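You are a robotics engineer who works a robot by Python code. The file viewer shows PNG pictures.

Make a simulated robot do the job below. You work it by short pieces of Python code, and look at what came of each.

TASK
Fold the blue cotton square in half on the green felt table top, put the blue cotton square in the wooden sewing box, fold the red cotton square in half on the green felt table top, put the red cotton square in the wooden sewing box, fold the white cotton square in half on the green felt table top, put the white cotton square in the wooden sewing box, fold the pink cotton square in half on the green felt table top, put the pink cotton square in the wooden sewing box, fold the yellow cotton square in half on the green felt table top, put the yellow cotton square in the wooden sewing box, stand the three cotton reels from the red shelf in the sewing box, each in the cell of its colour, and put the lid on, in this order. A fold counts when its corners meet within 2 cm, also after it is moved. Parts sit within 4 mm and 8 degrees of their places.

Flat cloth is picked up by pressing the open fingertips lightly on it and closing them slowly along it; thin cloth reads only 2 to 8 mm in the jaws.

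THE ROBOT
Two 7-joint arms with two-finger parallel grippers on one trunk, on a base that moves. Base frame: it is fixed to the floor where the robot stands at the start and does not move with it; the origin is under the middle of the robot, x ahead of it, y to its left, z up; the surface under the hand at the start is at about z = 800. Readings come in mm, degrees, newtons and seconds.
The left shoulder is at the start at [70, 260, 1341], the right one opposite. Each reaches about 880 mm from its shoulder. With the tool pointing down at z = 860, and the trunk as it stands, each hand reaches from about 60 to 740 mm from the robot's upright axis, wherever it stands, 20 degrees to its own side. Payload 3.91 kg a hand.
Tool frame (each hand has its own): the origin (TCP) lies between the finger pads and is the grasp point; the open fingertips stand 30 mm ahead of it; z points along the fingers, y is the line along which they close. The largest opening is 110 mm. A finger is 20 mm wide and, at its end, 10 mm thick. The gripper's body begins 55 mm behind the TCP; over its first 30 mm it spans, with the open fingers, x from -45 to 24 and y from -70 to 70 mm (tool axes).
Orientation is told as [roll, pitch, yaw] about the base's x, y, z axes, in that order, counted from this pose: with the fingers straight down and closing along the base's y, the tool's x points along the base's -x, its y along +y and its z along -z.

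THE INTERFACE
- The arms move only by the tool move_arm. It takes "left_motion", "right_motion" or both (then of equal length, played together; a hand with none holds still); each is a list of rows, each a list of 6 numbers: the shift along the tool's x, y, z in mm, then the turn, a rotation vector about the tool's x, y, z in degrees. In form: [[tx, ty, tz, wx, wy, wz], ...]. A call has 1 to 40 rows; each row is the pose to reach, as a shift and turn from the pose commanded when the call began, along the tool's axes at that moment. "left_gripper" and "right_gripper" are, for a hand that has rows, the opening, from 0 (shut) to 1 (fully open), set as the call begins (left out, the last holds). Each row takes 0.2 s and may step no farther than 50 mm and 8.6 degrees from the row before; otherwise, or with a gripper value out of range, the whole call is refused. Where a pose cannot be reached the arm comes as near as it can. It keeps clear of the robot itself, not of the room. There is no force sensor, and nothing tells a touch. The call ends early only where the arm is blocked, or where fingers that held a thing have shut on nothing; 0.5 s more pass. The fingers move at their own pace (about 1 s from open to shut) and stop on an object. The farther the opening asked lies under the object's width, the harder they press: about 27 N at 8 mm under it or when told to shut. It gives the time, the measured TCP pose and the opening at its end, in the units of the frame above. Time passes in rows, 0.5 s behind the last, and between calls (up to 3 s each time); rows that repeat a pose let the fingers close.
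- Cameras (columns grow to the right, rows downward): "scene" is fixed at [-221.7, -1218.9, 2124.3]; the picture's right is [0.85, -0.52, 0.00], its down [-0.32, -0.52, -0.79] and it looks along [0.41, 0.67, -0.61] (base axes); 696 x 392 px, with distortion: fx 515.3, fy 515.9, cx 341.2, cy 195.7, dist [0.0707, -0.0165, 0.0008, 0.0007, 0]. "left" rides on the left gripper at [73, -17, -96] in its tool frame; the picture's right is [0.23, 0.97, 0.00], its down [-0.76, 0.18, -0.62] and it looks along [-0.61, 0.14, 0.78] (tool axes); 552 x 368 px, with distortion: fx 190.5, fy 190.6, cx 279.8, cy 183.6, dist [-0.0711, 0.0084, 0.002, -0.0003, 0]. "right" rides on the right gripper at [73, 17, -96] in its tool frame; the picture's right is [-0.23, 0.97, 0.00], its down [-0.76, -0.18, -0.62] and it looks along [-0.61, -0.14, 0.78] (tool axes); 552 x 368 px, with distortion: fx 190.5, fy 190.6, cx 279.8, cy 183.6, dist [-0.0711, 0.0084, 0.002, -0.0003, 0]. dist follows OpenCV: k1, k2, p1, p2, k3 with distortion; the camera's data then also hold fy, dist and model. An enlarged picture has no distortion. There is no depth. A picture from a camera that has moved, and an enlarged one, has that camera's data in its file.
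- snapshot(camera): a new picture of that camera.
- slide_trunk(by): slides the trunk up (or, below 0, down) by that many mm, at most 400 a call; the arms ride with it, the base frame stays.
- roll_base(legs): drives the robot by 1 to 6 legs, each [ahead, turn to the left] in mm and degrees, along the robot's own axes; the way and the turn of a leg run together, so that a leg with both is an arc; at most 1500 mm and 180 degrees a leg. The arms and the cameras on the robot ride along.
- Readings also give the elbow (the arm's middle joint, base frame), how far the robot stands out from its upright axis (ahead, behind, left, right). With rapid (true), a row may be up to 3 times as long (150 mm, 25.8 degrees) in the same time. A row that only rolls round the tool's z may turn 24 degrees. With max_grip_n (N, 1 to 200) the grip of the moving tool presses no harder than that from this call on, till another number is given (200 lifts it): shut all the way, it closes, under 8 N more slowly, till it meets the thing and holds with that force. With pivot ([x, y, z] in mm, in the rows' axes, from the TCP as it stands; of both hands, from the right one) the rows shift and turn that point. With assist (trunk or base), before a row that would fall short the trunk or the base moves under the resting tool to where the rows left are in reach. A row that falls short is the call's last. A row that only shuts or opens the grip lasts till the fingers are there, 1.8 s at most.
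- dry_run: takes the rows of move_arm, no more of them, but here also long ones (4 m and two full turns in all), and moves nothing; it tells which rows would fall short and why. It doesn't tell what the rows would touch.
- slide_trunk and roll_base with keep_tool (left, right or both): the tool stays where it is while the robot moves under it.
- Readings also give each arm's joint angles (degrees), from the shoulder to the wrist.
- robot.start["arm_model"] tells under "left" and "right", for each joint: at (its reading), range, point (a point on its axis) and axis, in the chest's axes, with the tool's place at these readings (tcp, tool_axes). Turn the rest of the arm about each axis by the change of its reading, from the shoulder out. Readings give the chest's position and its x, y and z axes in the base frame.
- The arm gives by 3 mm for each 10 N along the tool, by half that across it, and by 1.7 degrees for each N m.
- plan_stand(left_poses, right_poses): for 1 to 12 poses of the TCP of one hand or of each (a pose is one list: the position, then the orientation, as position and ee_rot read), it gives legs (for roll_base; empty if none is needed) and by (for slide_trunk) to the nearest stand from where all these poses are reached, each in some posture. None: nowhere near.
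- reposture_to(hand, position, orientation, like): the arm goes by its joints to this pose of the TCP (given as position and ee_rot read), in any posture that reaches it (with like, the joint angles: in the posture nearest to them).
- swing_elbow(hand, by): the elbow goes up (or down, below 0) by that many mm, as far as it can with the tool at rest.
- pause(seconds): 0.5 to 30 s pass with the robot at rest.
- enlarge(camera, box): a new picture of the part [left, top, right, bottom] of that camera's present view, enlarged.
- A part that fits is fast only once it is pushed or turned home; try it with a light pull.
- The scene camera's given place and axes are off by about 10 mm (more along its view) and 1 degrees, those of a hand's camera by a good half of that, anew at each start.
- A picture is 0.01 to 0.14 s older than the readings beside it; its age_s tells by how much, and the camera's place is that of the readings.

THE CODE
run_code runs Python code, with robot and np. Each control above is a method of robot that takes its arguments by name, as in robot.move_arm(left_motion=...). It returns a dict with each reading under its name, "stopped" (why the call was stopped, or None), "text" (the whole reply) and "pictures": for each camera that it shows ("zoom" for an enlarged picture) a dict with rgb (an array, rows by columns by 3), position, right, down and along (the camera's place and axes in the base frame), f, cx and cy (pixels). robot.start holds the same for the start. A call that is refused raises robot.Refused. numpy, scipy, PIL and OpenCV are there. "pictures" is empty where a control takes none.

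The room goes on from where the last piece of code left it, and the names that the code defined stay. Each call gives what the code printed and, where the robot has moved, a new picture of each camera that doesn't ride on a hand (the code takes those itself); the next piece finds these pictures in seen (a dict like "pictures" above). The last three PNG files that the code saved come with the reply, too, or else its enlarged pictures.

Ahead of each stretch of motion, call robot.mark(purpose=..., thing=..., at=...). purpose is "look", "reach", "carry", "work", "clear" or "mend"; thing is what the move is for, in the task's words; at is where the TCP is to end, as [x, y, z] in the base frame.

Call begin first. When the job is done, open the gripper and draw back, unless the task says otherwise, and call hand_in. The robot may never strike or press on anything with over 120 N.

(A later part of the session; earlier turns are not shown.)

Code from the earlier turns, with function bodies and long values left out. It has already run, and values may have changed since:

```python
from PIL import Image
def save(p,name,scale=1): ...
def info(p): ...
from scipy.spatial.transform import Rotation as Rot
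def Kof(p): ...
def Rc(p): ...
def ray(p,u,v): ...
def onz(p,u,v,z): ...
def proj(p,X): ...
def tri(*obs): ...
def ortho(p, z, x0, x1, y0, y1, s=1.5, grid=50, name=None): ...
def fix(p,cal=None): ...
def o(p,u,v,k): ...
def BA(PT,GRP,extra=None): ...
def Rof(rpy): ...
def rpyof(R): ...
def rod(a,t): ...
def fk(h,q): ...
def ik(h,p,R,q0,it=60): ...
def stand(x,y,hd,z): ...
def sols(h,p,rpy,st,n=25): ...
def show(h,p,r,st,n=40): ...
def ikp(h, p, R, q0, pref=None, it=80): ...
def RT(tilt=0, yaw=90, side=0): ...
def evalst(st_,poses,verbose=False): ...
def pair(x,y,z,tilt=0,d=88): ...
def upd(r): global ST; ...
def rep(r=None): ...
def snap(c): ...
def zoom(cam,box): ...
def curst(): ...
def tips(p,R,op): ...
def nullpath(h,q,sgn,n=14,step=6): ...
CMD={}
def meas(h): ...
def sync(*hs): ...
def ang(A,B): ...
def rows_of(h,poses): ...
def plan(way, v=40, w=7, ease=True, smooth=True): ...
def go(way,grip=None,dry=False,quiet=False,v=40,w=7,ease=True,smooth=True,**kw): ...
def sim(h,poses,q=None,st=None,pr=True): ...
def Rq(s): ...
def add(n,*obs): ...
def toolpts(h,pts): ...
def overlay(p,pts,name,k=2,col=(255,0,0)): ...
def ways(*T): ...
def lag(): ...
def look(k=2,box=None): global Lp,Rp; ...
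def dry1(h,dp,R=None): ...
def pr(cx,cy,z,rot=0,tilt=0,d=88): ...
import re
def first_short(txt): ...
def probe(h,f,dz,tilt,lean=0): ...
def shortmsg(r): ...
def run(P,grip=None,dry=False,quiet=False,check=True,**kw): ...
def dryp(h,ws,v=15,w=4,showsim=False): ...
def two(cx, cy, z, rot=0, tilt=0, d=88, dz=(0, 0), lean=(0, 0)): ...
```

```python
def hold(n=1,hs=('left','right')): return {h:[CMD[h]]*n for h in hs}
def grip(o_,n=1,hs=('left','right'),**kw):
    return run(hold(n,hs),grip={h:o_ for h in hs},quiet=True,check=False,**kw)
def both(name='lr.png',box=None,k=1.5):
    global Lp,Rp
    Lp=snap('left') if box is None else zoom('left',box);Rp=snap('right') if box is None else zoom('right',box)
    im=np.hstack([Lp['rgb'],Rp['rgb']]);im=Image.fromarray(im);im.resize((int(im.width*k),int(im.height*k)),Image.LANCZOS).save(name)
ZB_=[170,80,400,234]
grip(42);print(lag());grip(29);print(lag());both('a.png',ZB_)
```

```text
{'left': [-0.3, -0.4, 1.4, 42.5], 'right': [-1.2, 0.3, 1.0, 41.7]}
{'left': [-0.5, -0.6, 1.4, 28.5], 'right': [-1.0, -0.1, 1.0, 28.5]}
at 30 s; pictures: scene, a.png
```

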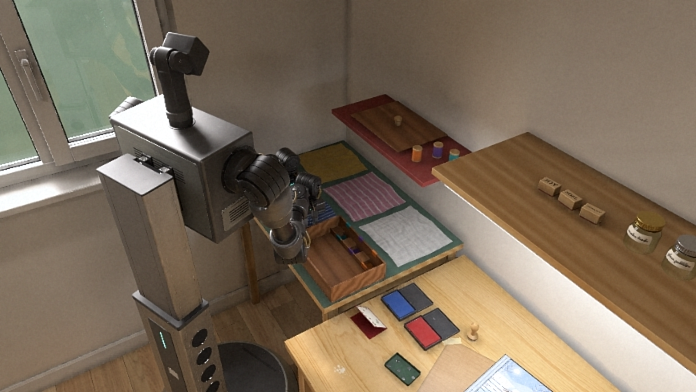

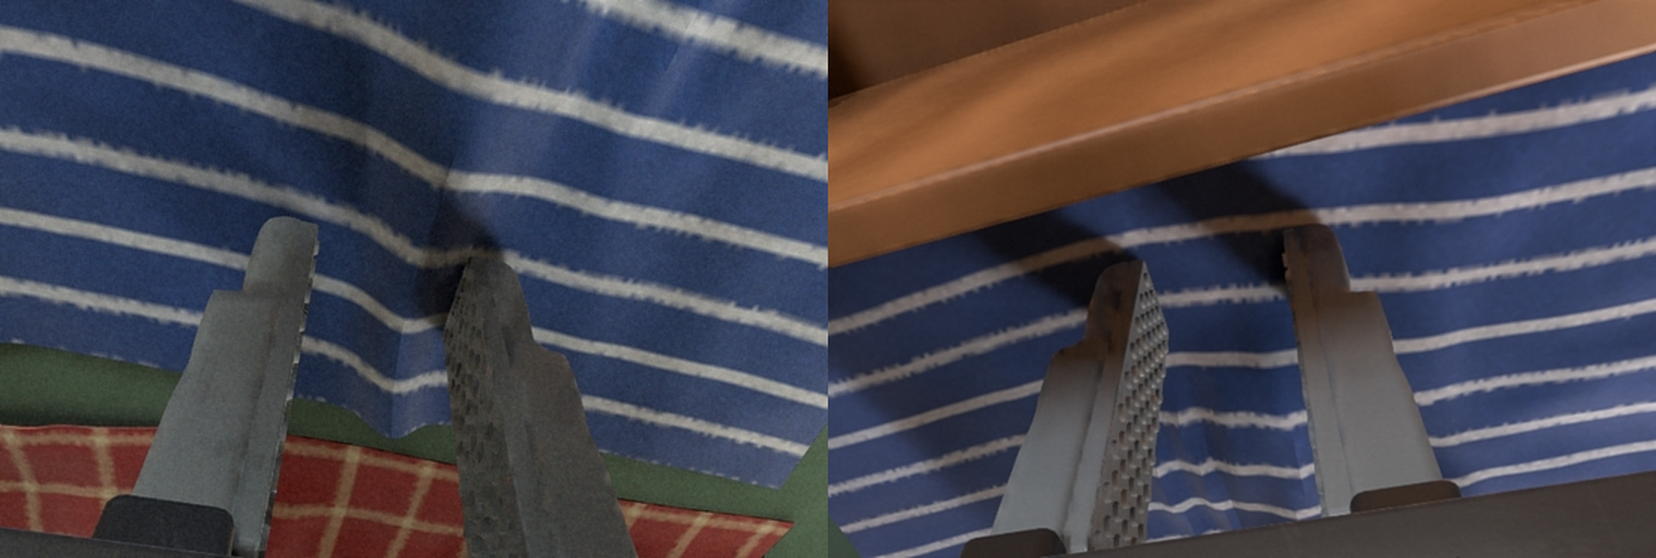

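```python
T=two(459,200,830,-2.3,dz=(0,6))
run({'left':[T['left']],'right':[T['right']]},grip={'left':16},quiet=True);print(lag())
run(hold(2),grip={'left':0,'right':55},quiet=True,check=False);print(lag());both('a.png',ZB_);both('b.png')
```

```text
{'left': [-0.9, -0.6, 1.4, 16.0], 'right': [-0.3, -0.5, 0.1, 28.1]}
{'left': [-0.8, -0.7, 1.4, 2.0], 'right': [-0.6, -0.5, 0.2, 55.0]}
at 32 s; pictures: scene, a.png, b.png
```

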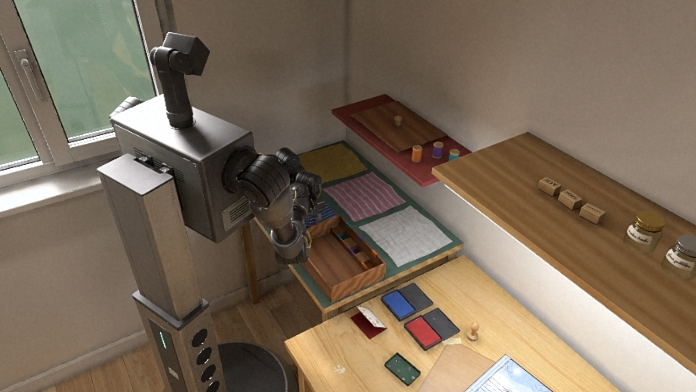

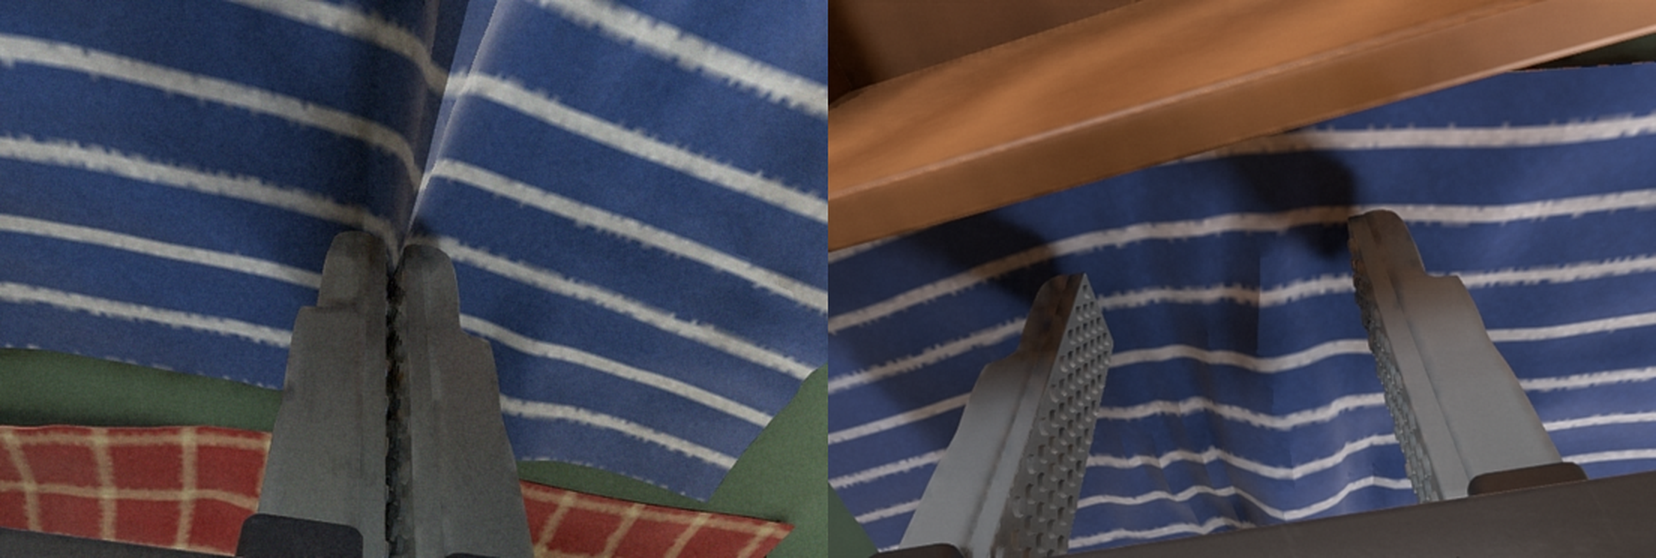

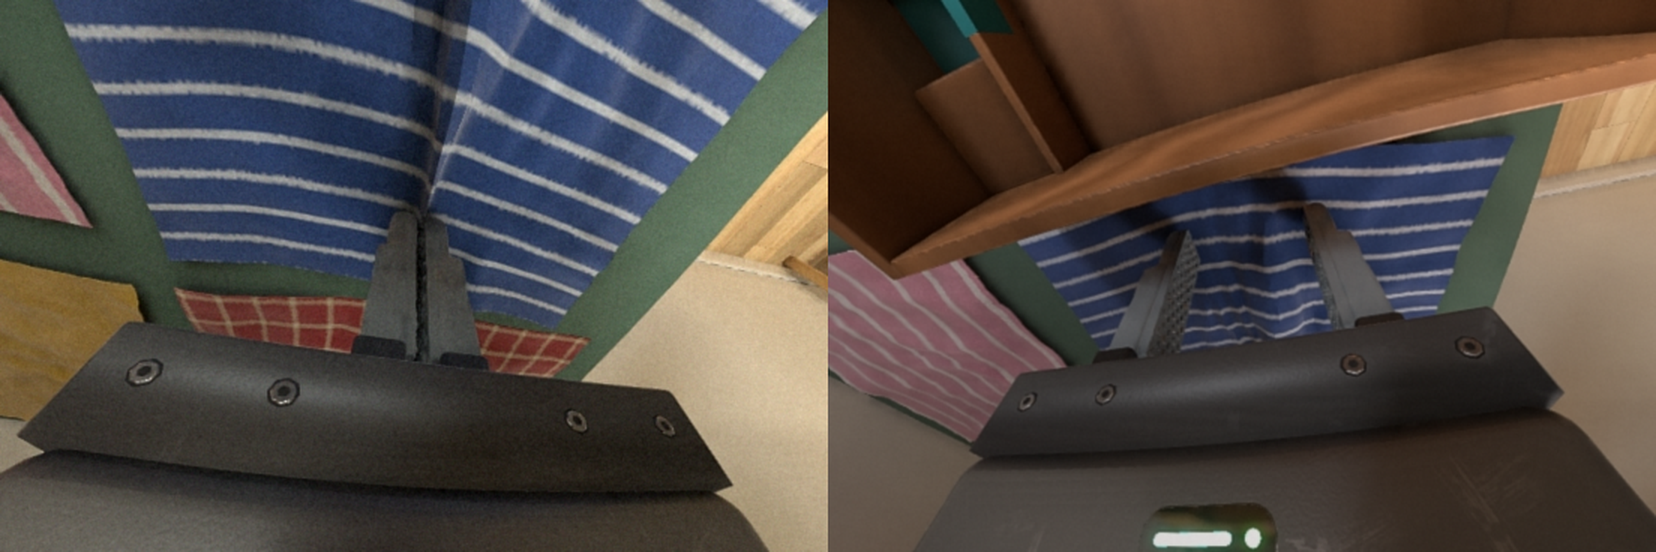

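```python
def orth2(ps,z,x0,x1,y0,y1,s=2,name='o.png',grid=25):
    Image.fromarray(np.hstack([ortho(fix(p),z,x0,x1,y0,y1,s,grid) for p in ps])).save(name)
Sp=zoom('scene',[255,175,355,250]);save(Sp,'a.png',1.5)
orth2([Lp,Rp],805,300,620,50,370,2.4)
print(onz(fix(Lp),*o(Lp,167,260,1.5)[1:],805),onz(fix(Lp),*o(Lp,555,327,1.5)[1:],805),onz(fix(Rp),*o(Rp,1512-828,137,1.5)[1:],805))
```

```text
[586.3 324.2 805. ] [366.1 335.7 805. ] [330.8  93.  805. ]
at 32 s; pictures: a.png, o.png
```

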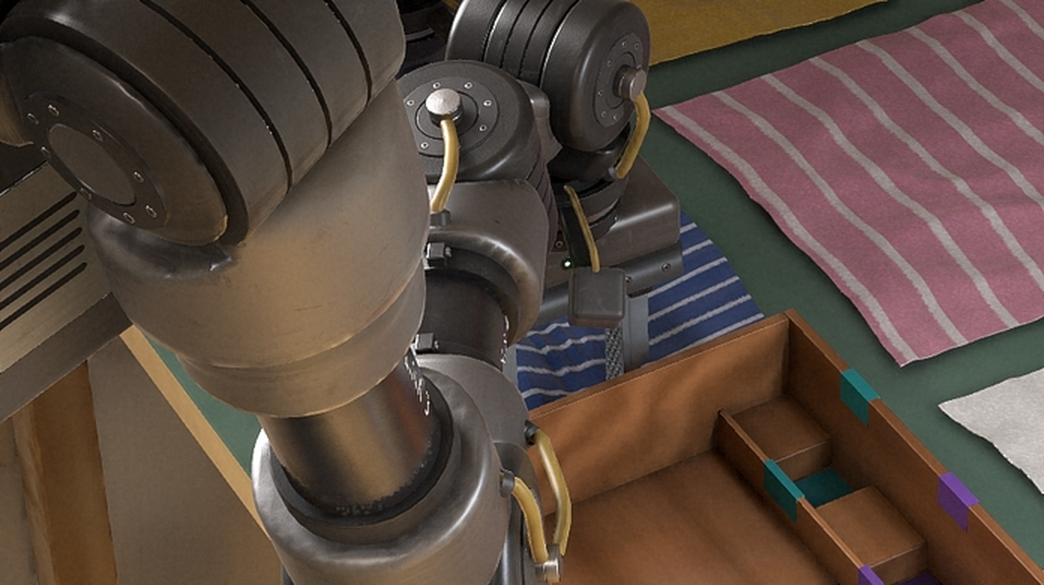

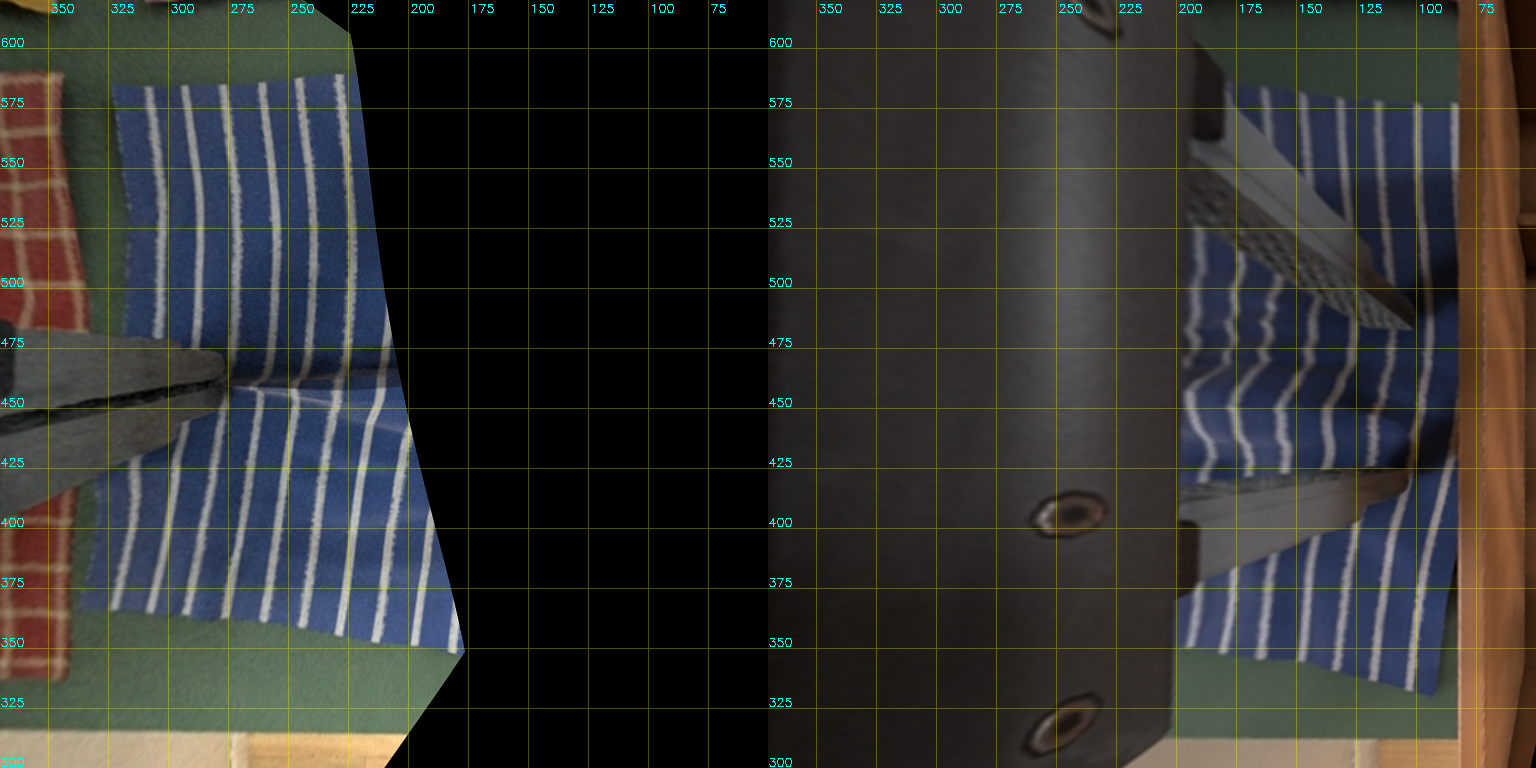

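```python
T=two(459,200,828,-2.3)
go({'right':[T['right']]},v=5,quiet=True);print(lag())
Ra=snap('right')
grip(47,hs=('right',));grip(39,hs=('right',));print(lag());Rb=snap('right')
orth2([Ra,Rb],805,300,620,50,250,2.4);both('a.png',ZB_)
```

```text
{'left': [-0.9, -0.7, 1.4, 2.0], 'right': [-0.5, 0.2, 2.9, 55.4]}
{'left': [-1.0, -0.7, 1.4, 2.0], 'right': [-0.6, 0.6, 2.9, 38.6]}
at 34 s; pictures: scene, o.png, a.png
```

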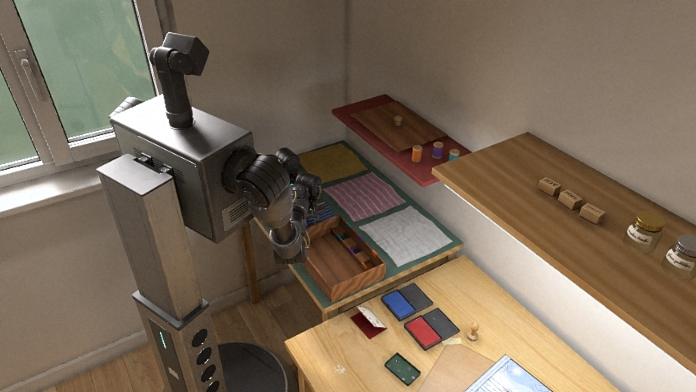

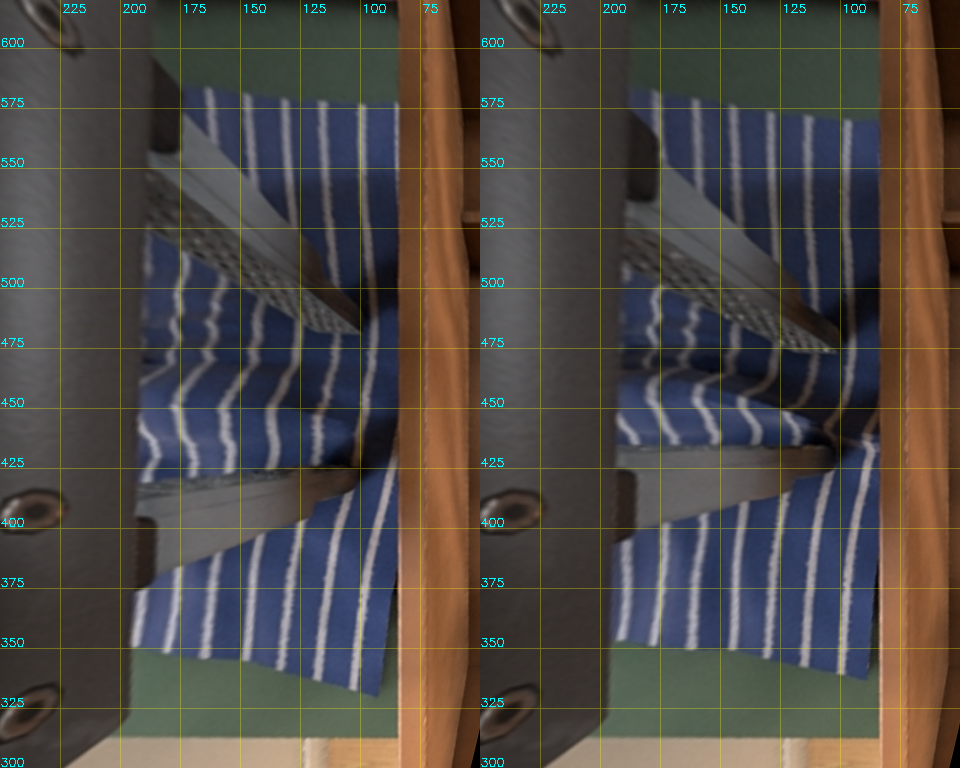

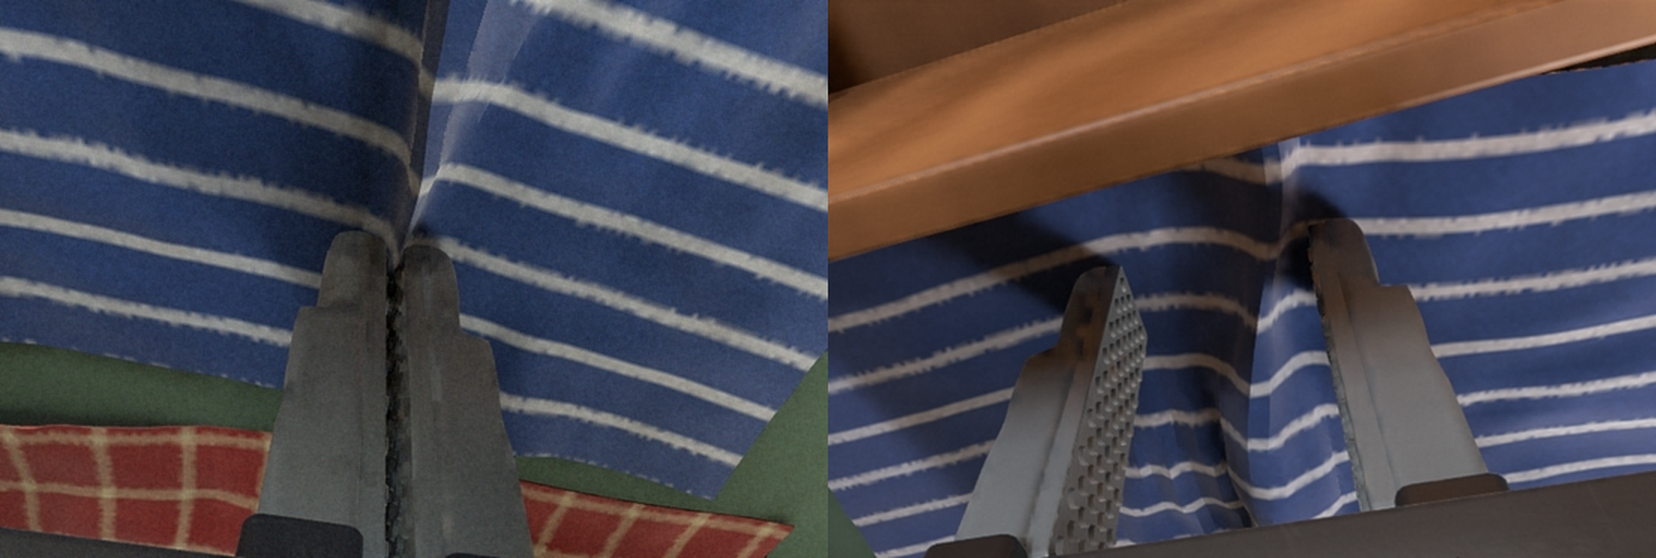

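```python
grip(28,hs=('right',));grip(16,hs=('right',))
robot.mark(purpose='mend',thing='blue cotton square',at=[474,288,828])
pl=two(459,200,838,-2.3)['left']
run({'left':[CMD['left'],CMD['left']],'right':[CMD['right']]*2},grip={'left':14,'right':0},quiet=True,check=False);print(lag())
run({'left':[(pl[0]+[3,0,-1],pl[1]),(pl[0]+[10,0,1],pl[1])]},grip={'left':50},quiet=True);print(lag())
both('a.png',ZB_);both('b.png');orth2([Lp,Rp],805,300,620,50,370,2.4)
```

```text
{'left': [-1.4, -0.9, 1.4, 13.3], 'right': [-1.0, 0.8, 2.9, 6.6]}
{'left': [-1.1, -0.8, 0.1, 50.3], 'right': [-0.8, 0.8, 2.9, 6.2]}
at 43 s; pictures: scene, a.png, b.png, o.png
```

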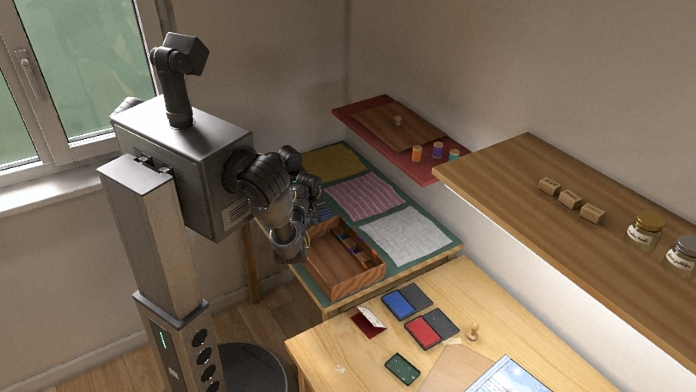

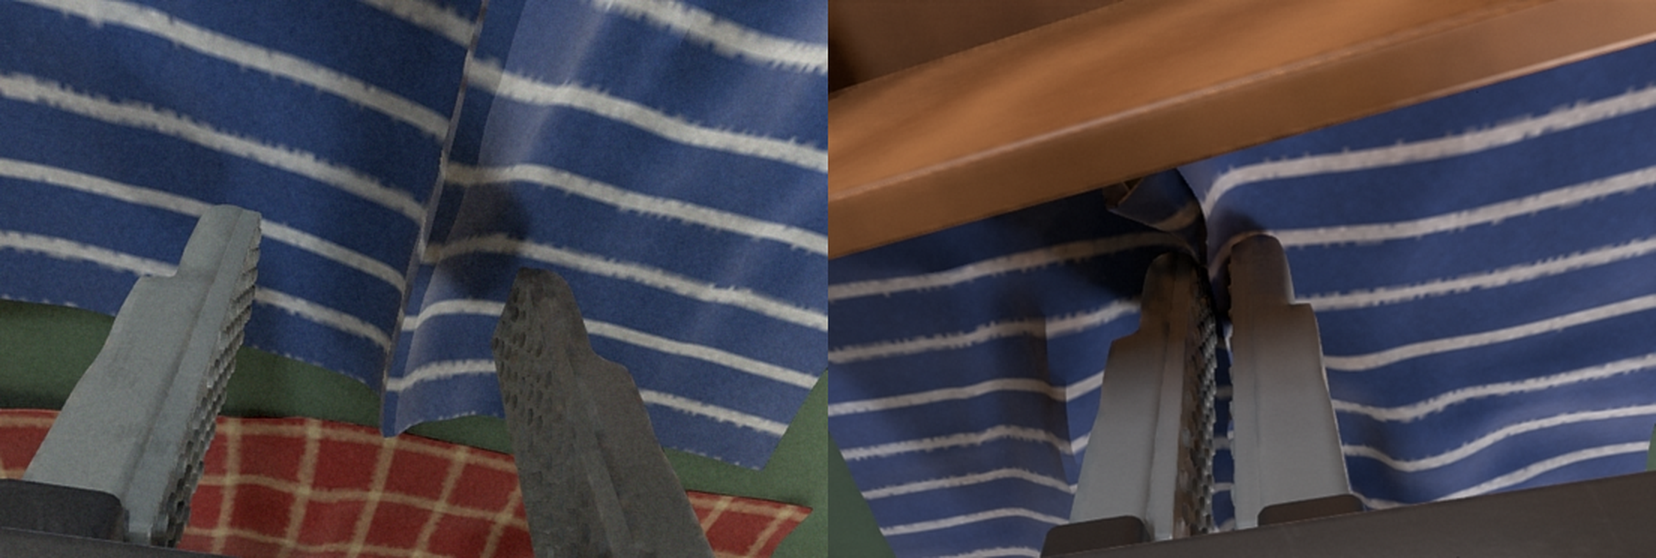

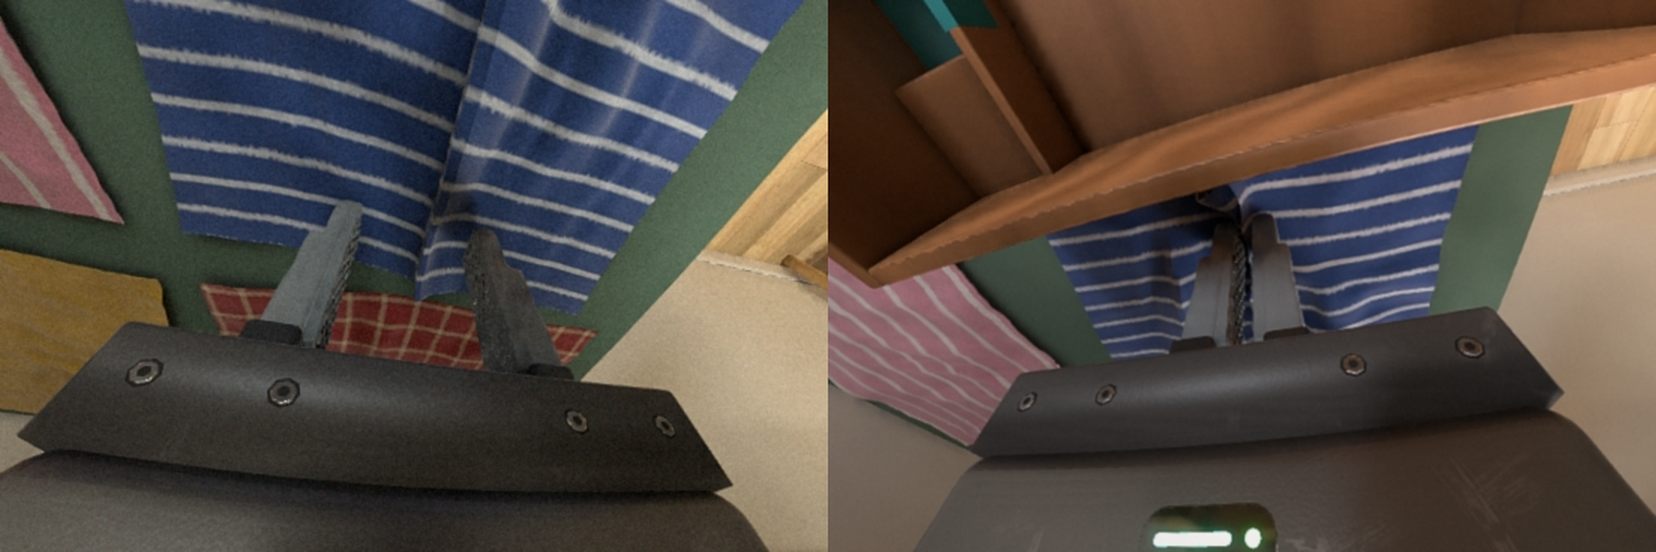

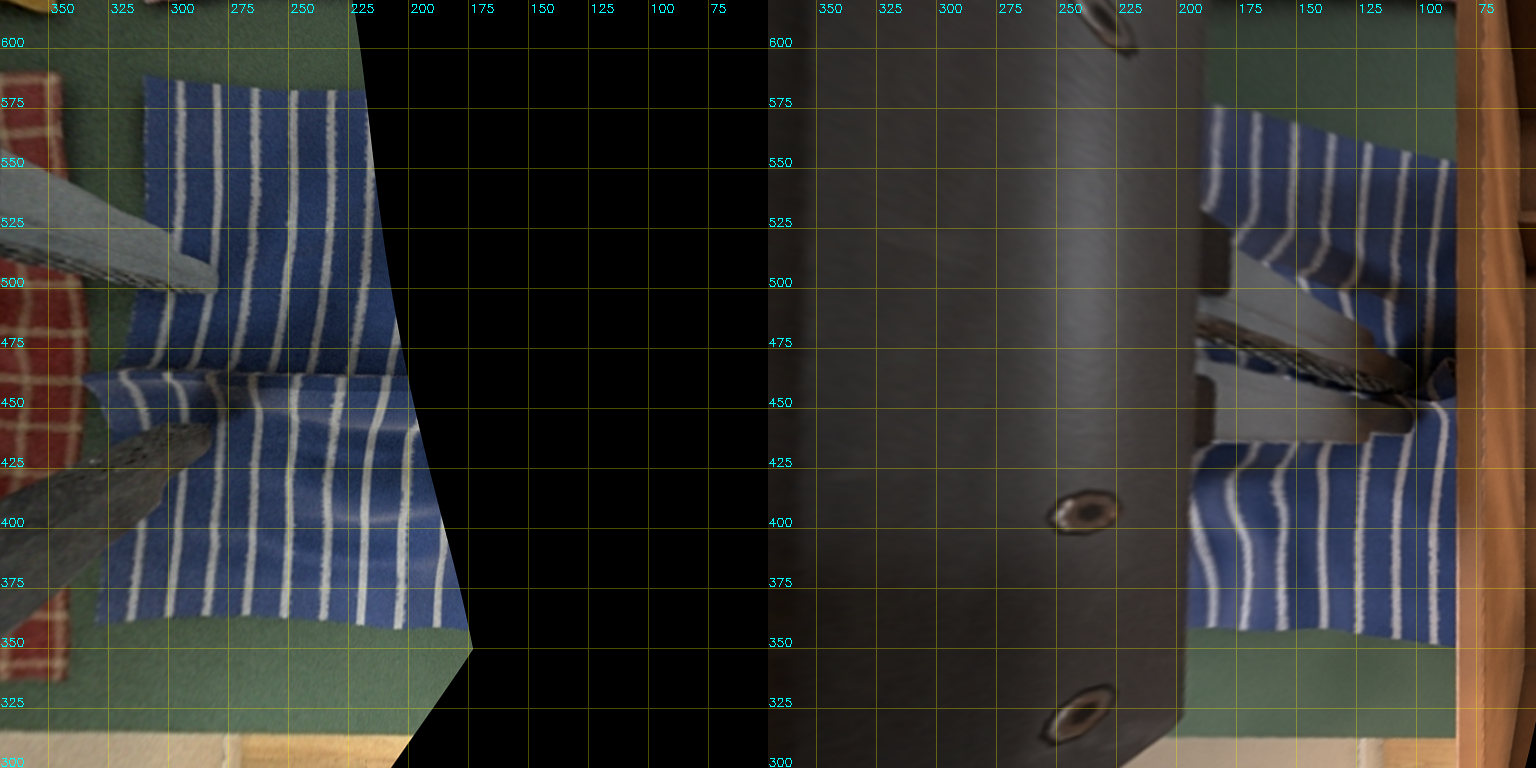

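```python
Rl=RT(0,82.5)
run({'left':[(np.array([474.5,287,835.]),Rl),(np.array([474.5,287,830.]),Rl),(np.array([474.5,287,828.3]),Rl)]},grip={'left':46},quiet=True);print(lag())
grip(34,hs=('left',));La=snap('left');grip(22,hs=('left',));grip(0,2,hs=('left',));print(lag())
both('a.png',ZB_);both('b.png');orth2([La,Lp],805,300,620,170,370,2.4)
```

```text
{'left': [-0.8, 0.0, 3.1, 46.4], 'right': [-0.7, 0.9, 2.9, 2.0]}
{'left': [-0.6, -0.3, 3.1, 2.3], 'right': [-0.7, 0.8, 2.9, 2.0]}
at 47 s; pictures: scene, a.png, b.png, o.png
```

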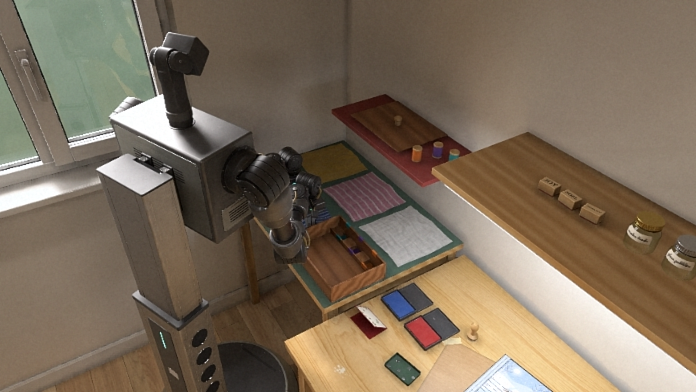

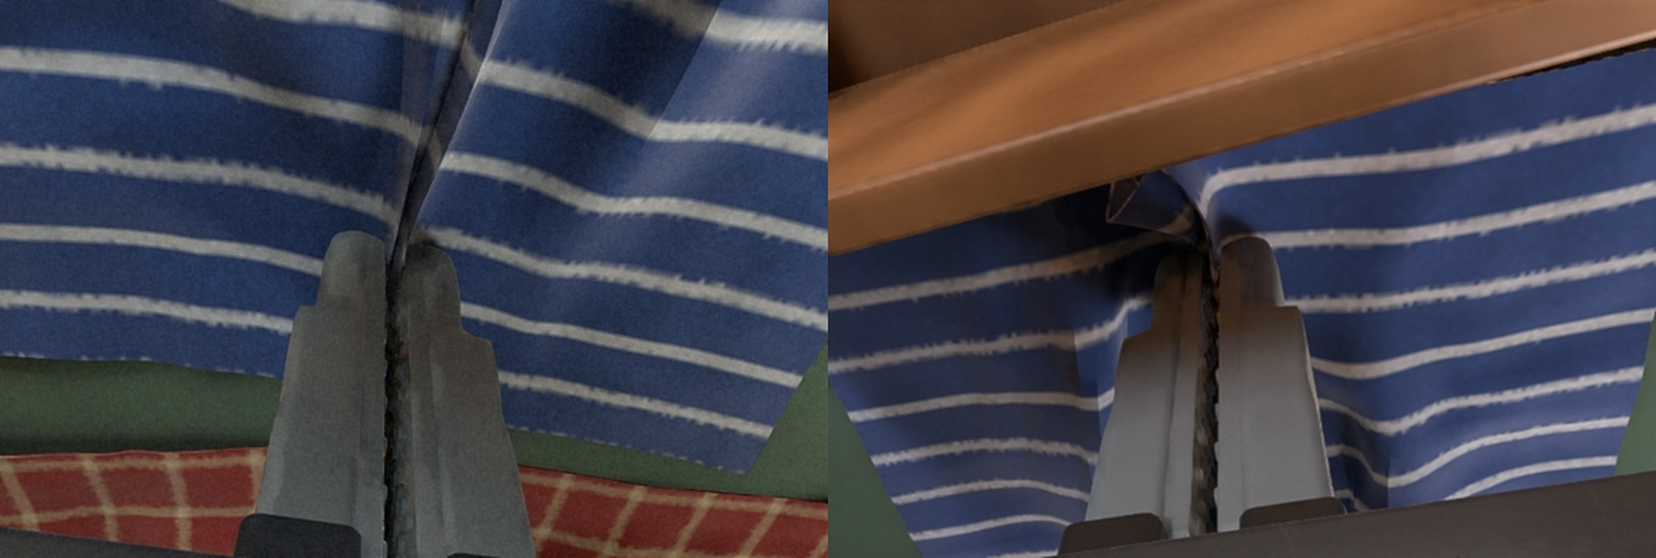

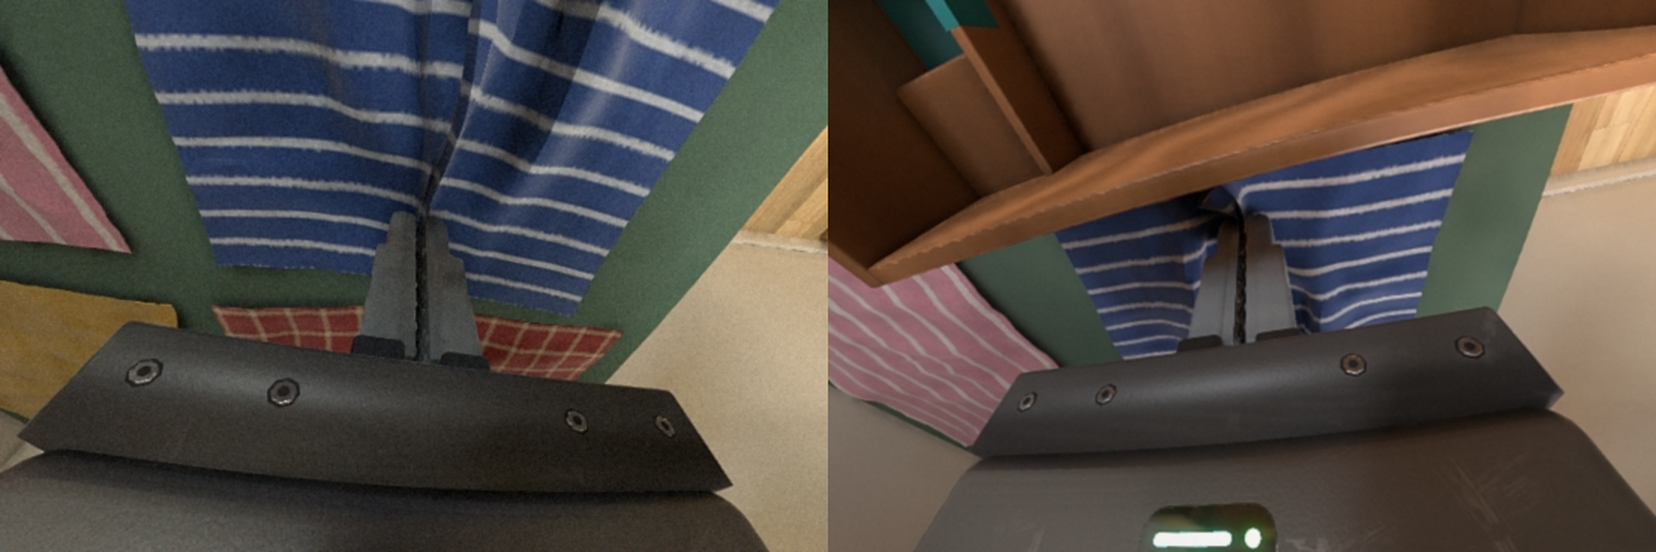

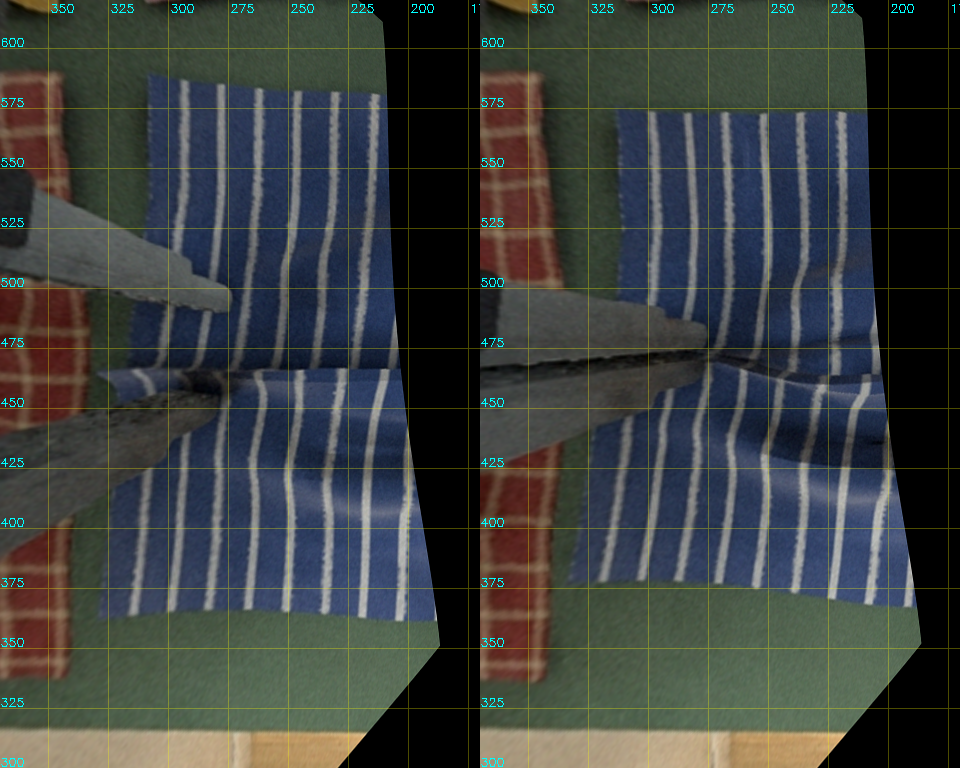

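```python
robot.mark(purpose='work',thing='blue cotton square',at=[480,287,943])
go(ways(two(468,200,870,-4,3,87.5,lean=(0,3)),two(485,200,943,-1,10,87.5,lean=(0,10))),v=22,w=4);print(lag())
both('b.png');Sp=zoom('scene',[255,165,355,240]);save(Sp,'a.png',1.5)
```

```text
t 48.8 stopped None base [-0.4, -2.8, 22.2] chest [0.4, 0.1, 1344.9]
  left [480.8, 287.4, 942.8] [-10.0, 0.2, 88.8] open 2.3 q [  25.   -8.  -20.   91.    7. -107.   82.] elb [158.0, 278.0, 1018.0]
  right [478.2, 107.4, 941.9] [-10.1, -9.7, 90.5] open 2.0 q [  19.    2.  -38.  107.   28. -109.  -56.] elb [295.0, -153.0, 994.0]
{'left': [-0.5, -0.2, 0.3, 2.3], 'right': [-0.1, 0.0, -0.2, 2.0]}
at 49 s; pictures: scene, b.png, a.png
```

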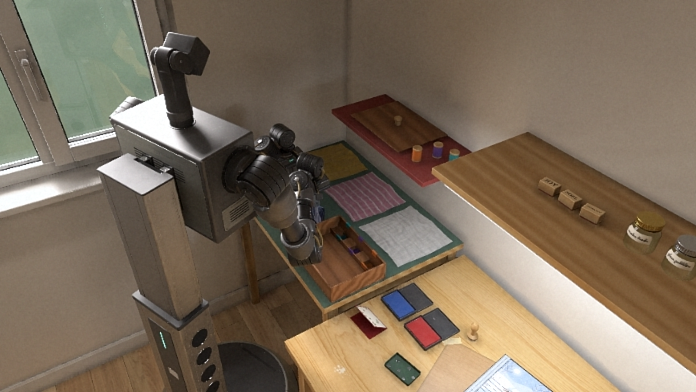

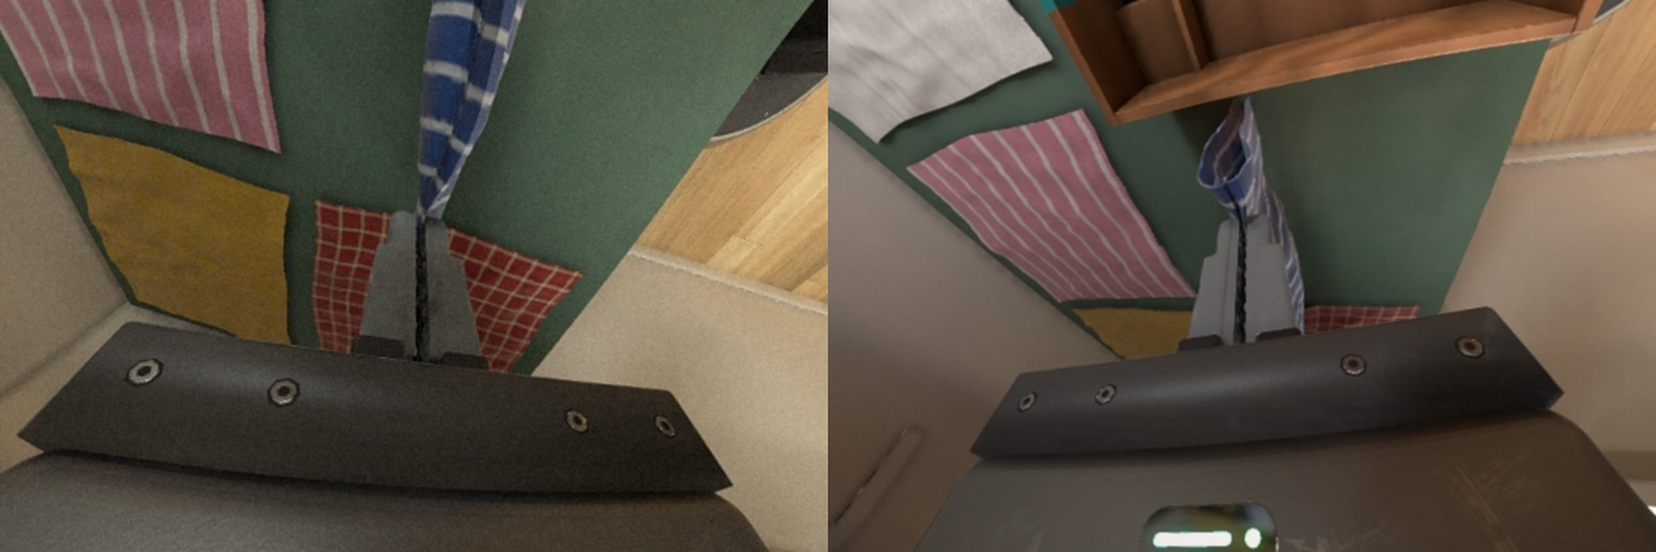

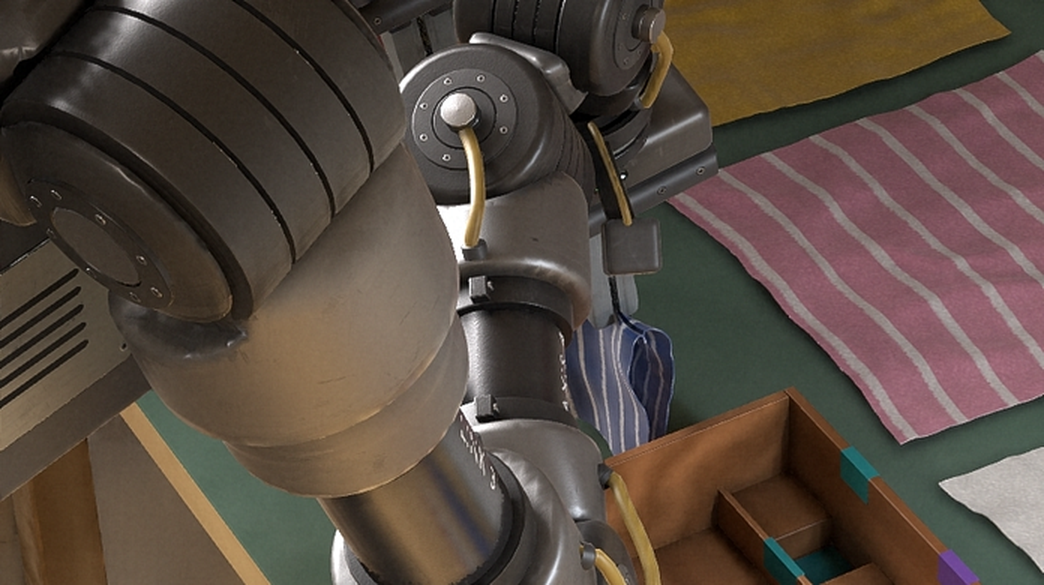

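```python
robot.mark(purpose='work',thing='blue cotton square',at=[372,288,837])
W=ways(two(468,200,930,-1,10,87.5,lean=(0,10)),two(432,200,903,-1,10,87.5,lean=(0,8)),two(398,200,870,-1,10,87.5,lean=(0,4)),two(378,200,838,-1,10,87.5))
go(W,v=14,w=4);print(lag())
both('b.png');orth2([Lp,Rp],806,300,560,50,370,2.4)
```

```text
t 53.0 stopped None base [-0.4, -2.8, 22.2] chest [-0.2, 0.0, 1344.4]
  left [373.6, 287.5, 837.4] [-10.0, 0.2, 88.8] open 2.3 q [  6.  -2. -20. 100.   7. -96.  80.] elb [35.0, 269.0, 971.0]
  right [369.6, 113.0, 838.6] [-10.0, 0.0, 89.1] open 2.0 q [  19.    6.  -69.   98.   46. -104.  -44.] elb [293.0, -174.0, 990.0]
{'left': [-0.7, -0.1, -0.1, 2.3], 'right': [-1.7, 0.4, 1.1, 2.0]}
at 53 s; pictures: scene, b.png, o.png
```

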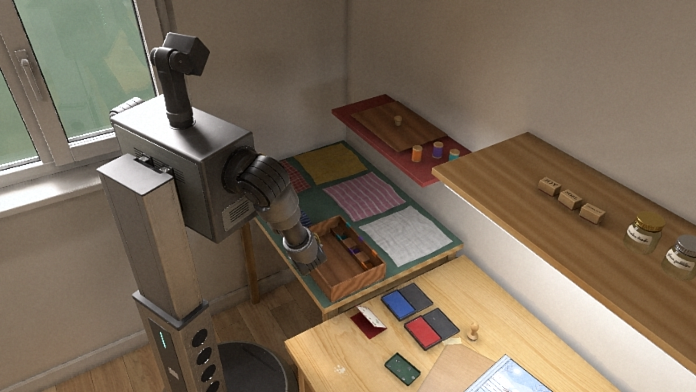

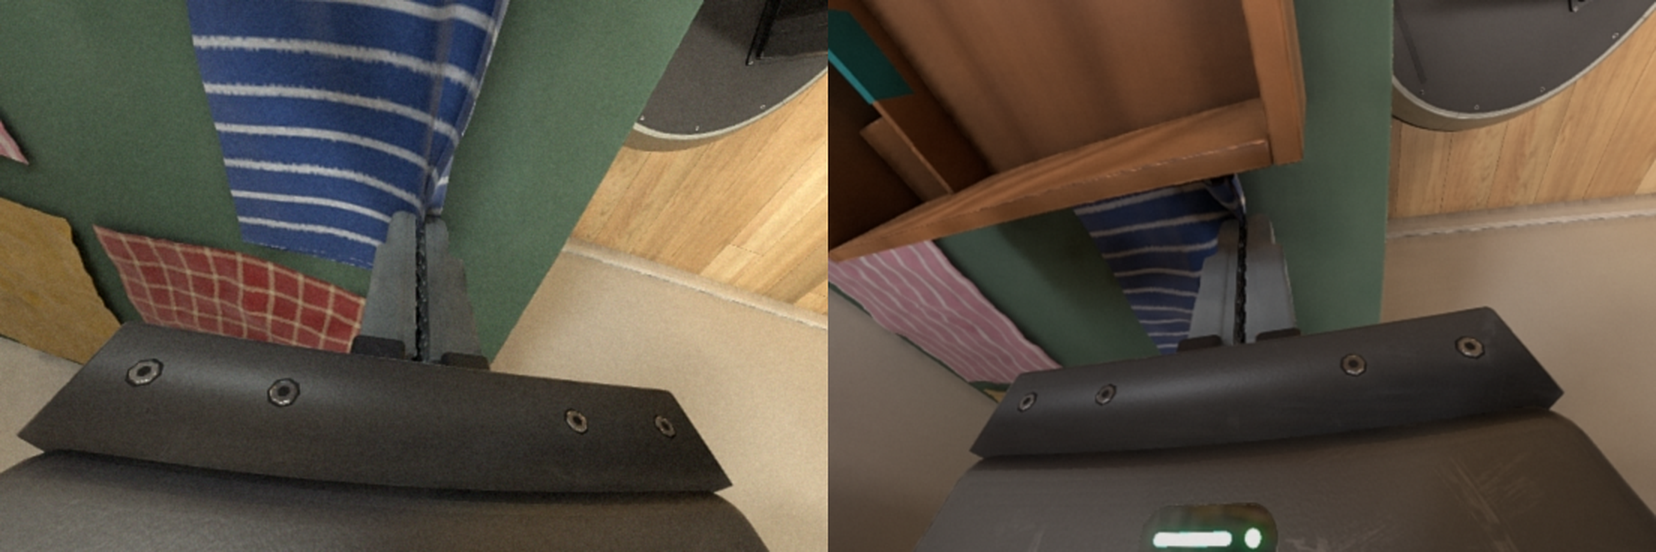

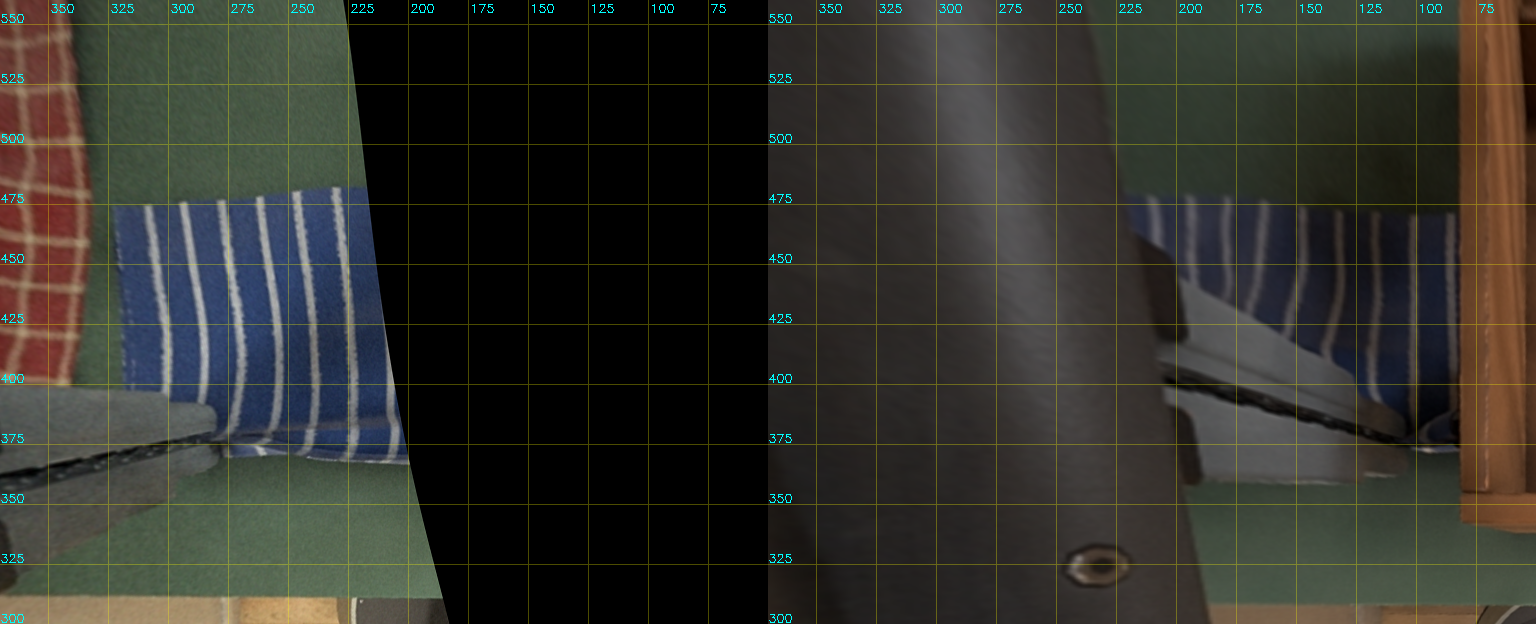

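```python
robot.mark(purpose='clear',thing='blue cotton square',at=[370,288,868])
T0=two(378,200,839,-1,10,87.5);T1=two(376,200,846,-1,8,87.5);T2=two(372,200,858,-1,5,87.5,lean=(0,2));T3=two(370,200,868,-1,3,87.5,lean=(0,4))
run(ways(T0,T0,T1,T2,T3),grip={'left':36,'right':36});print(lag())
both('b.png');both('a.png',ZB_);orth2([snap('left'),snap('right')],806,300,560,50,370,2.4)
```

```text
Traceback (most recent call last):
  File "code38", line 4, in <module>
    run(ways(T0,T0,T1,T2,T3),grip={'left':36,'right':36});print(lag())
    ~~~^^^^^^^^^^^^^^^^^^^^^^^^^^^^^^^^^^^^^^^^^^^^^^^^^^
  File "code25", line 9, in run
    if 'every row is in reach' not in r['text']: raise RuntimeError('DRY '+r['text'])
                                                 ^^^^^^^^^^^^^^^^^^^^^^^^^^^^^^^^^^^^
RuntimeError: DRY right hand would fall short: row 3, 4, 5 (row 3: the arm would meet the robot's body; short by 7.0 mm and 2.0 degrees; another posture of the arm reaches the last pose; with assist the robot looks for a place from which the rows are in reach)
at 53 s; pictures: scene
```

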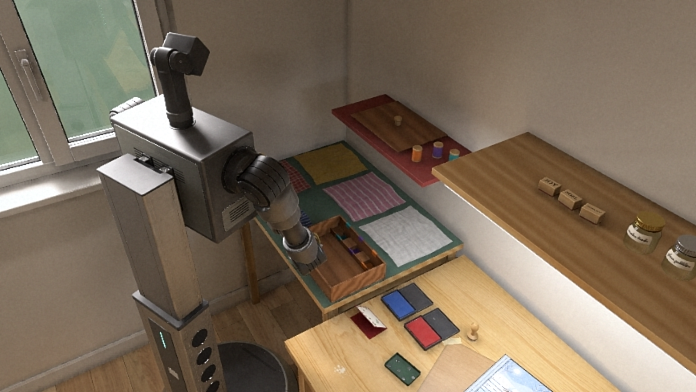

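```python
grip(36,1);print(lag());both('a.png',ZB_)
upd(robot.slide_trunk(by=35));rep();sync()
both('b.png');orth2([Lp,Rp],806,300,560,50,370,2.4)
```

```text
{'left': [-0.6, 0.0, -0.3, 36.3], 'right': [-0.8, -0.1, -0.2, 35.9]}
t 54.8 stopped None base [-0.4, -2.8, 22.2] chest [0.5, 0.3, 1379.6]
  left [373.9, 287.4, 871.9] [-10.0, 0.2, 88.8] open 36.3 q [  6.  -2. -21. 100.   9. -96.  79.] elb [35.0, 271.0, 1006.0]
  right [370.9, 112.6, 872.3] [-10.0, 0.0, 89.1] open 35.9 q [  19.    6.  -69.   98.   46. -104.  -44.] elb [292.0, -174.0, 1025.0]
at 55 s; pictures: scene, a.png, b.png, o.png
```

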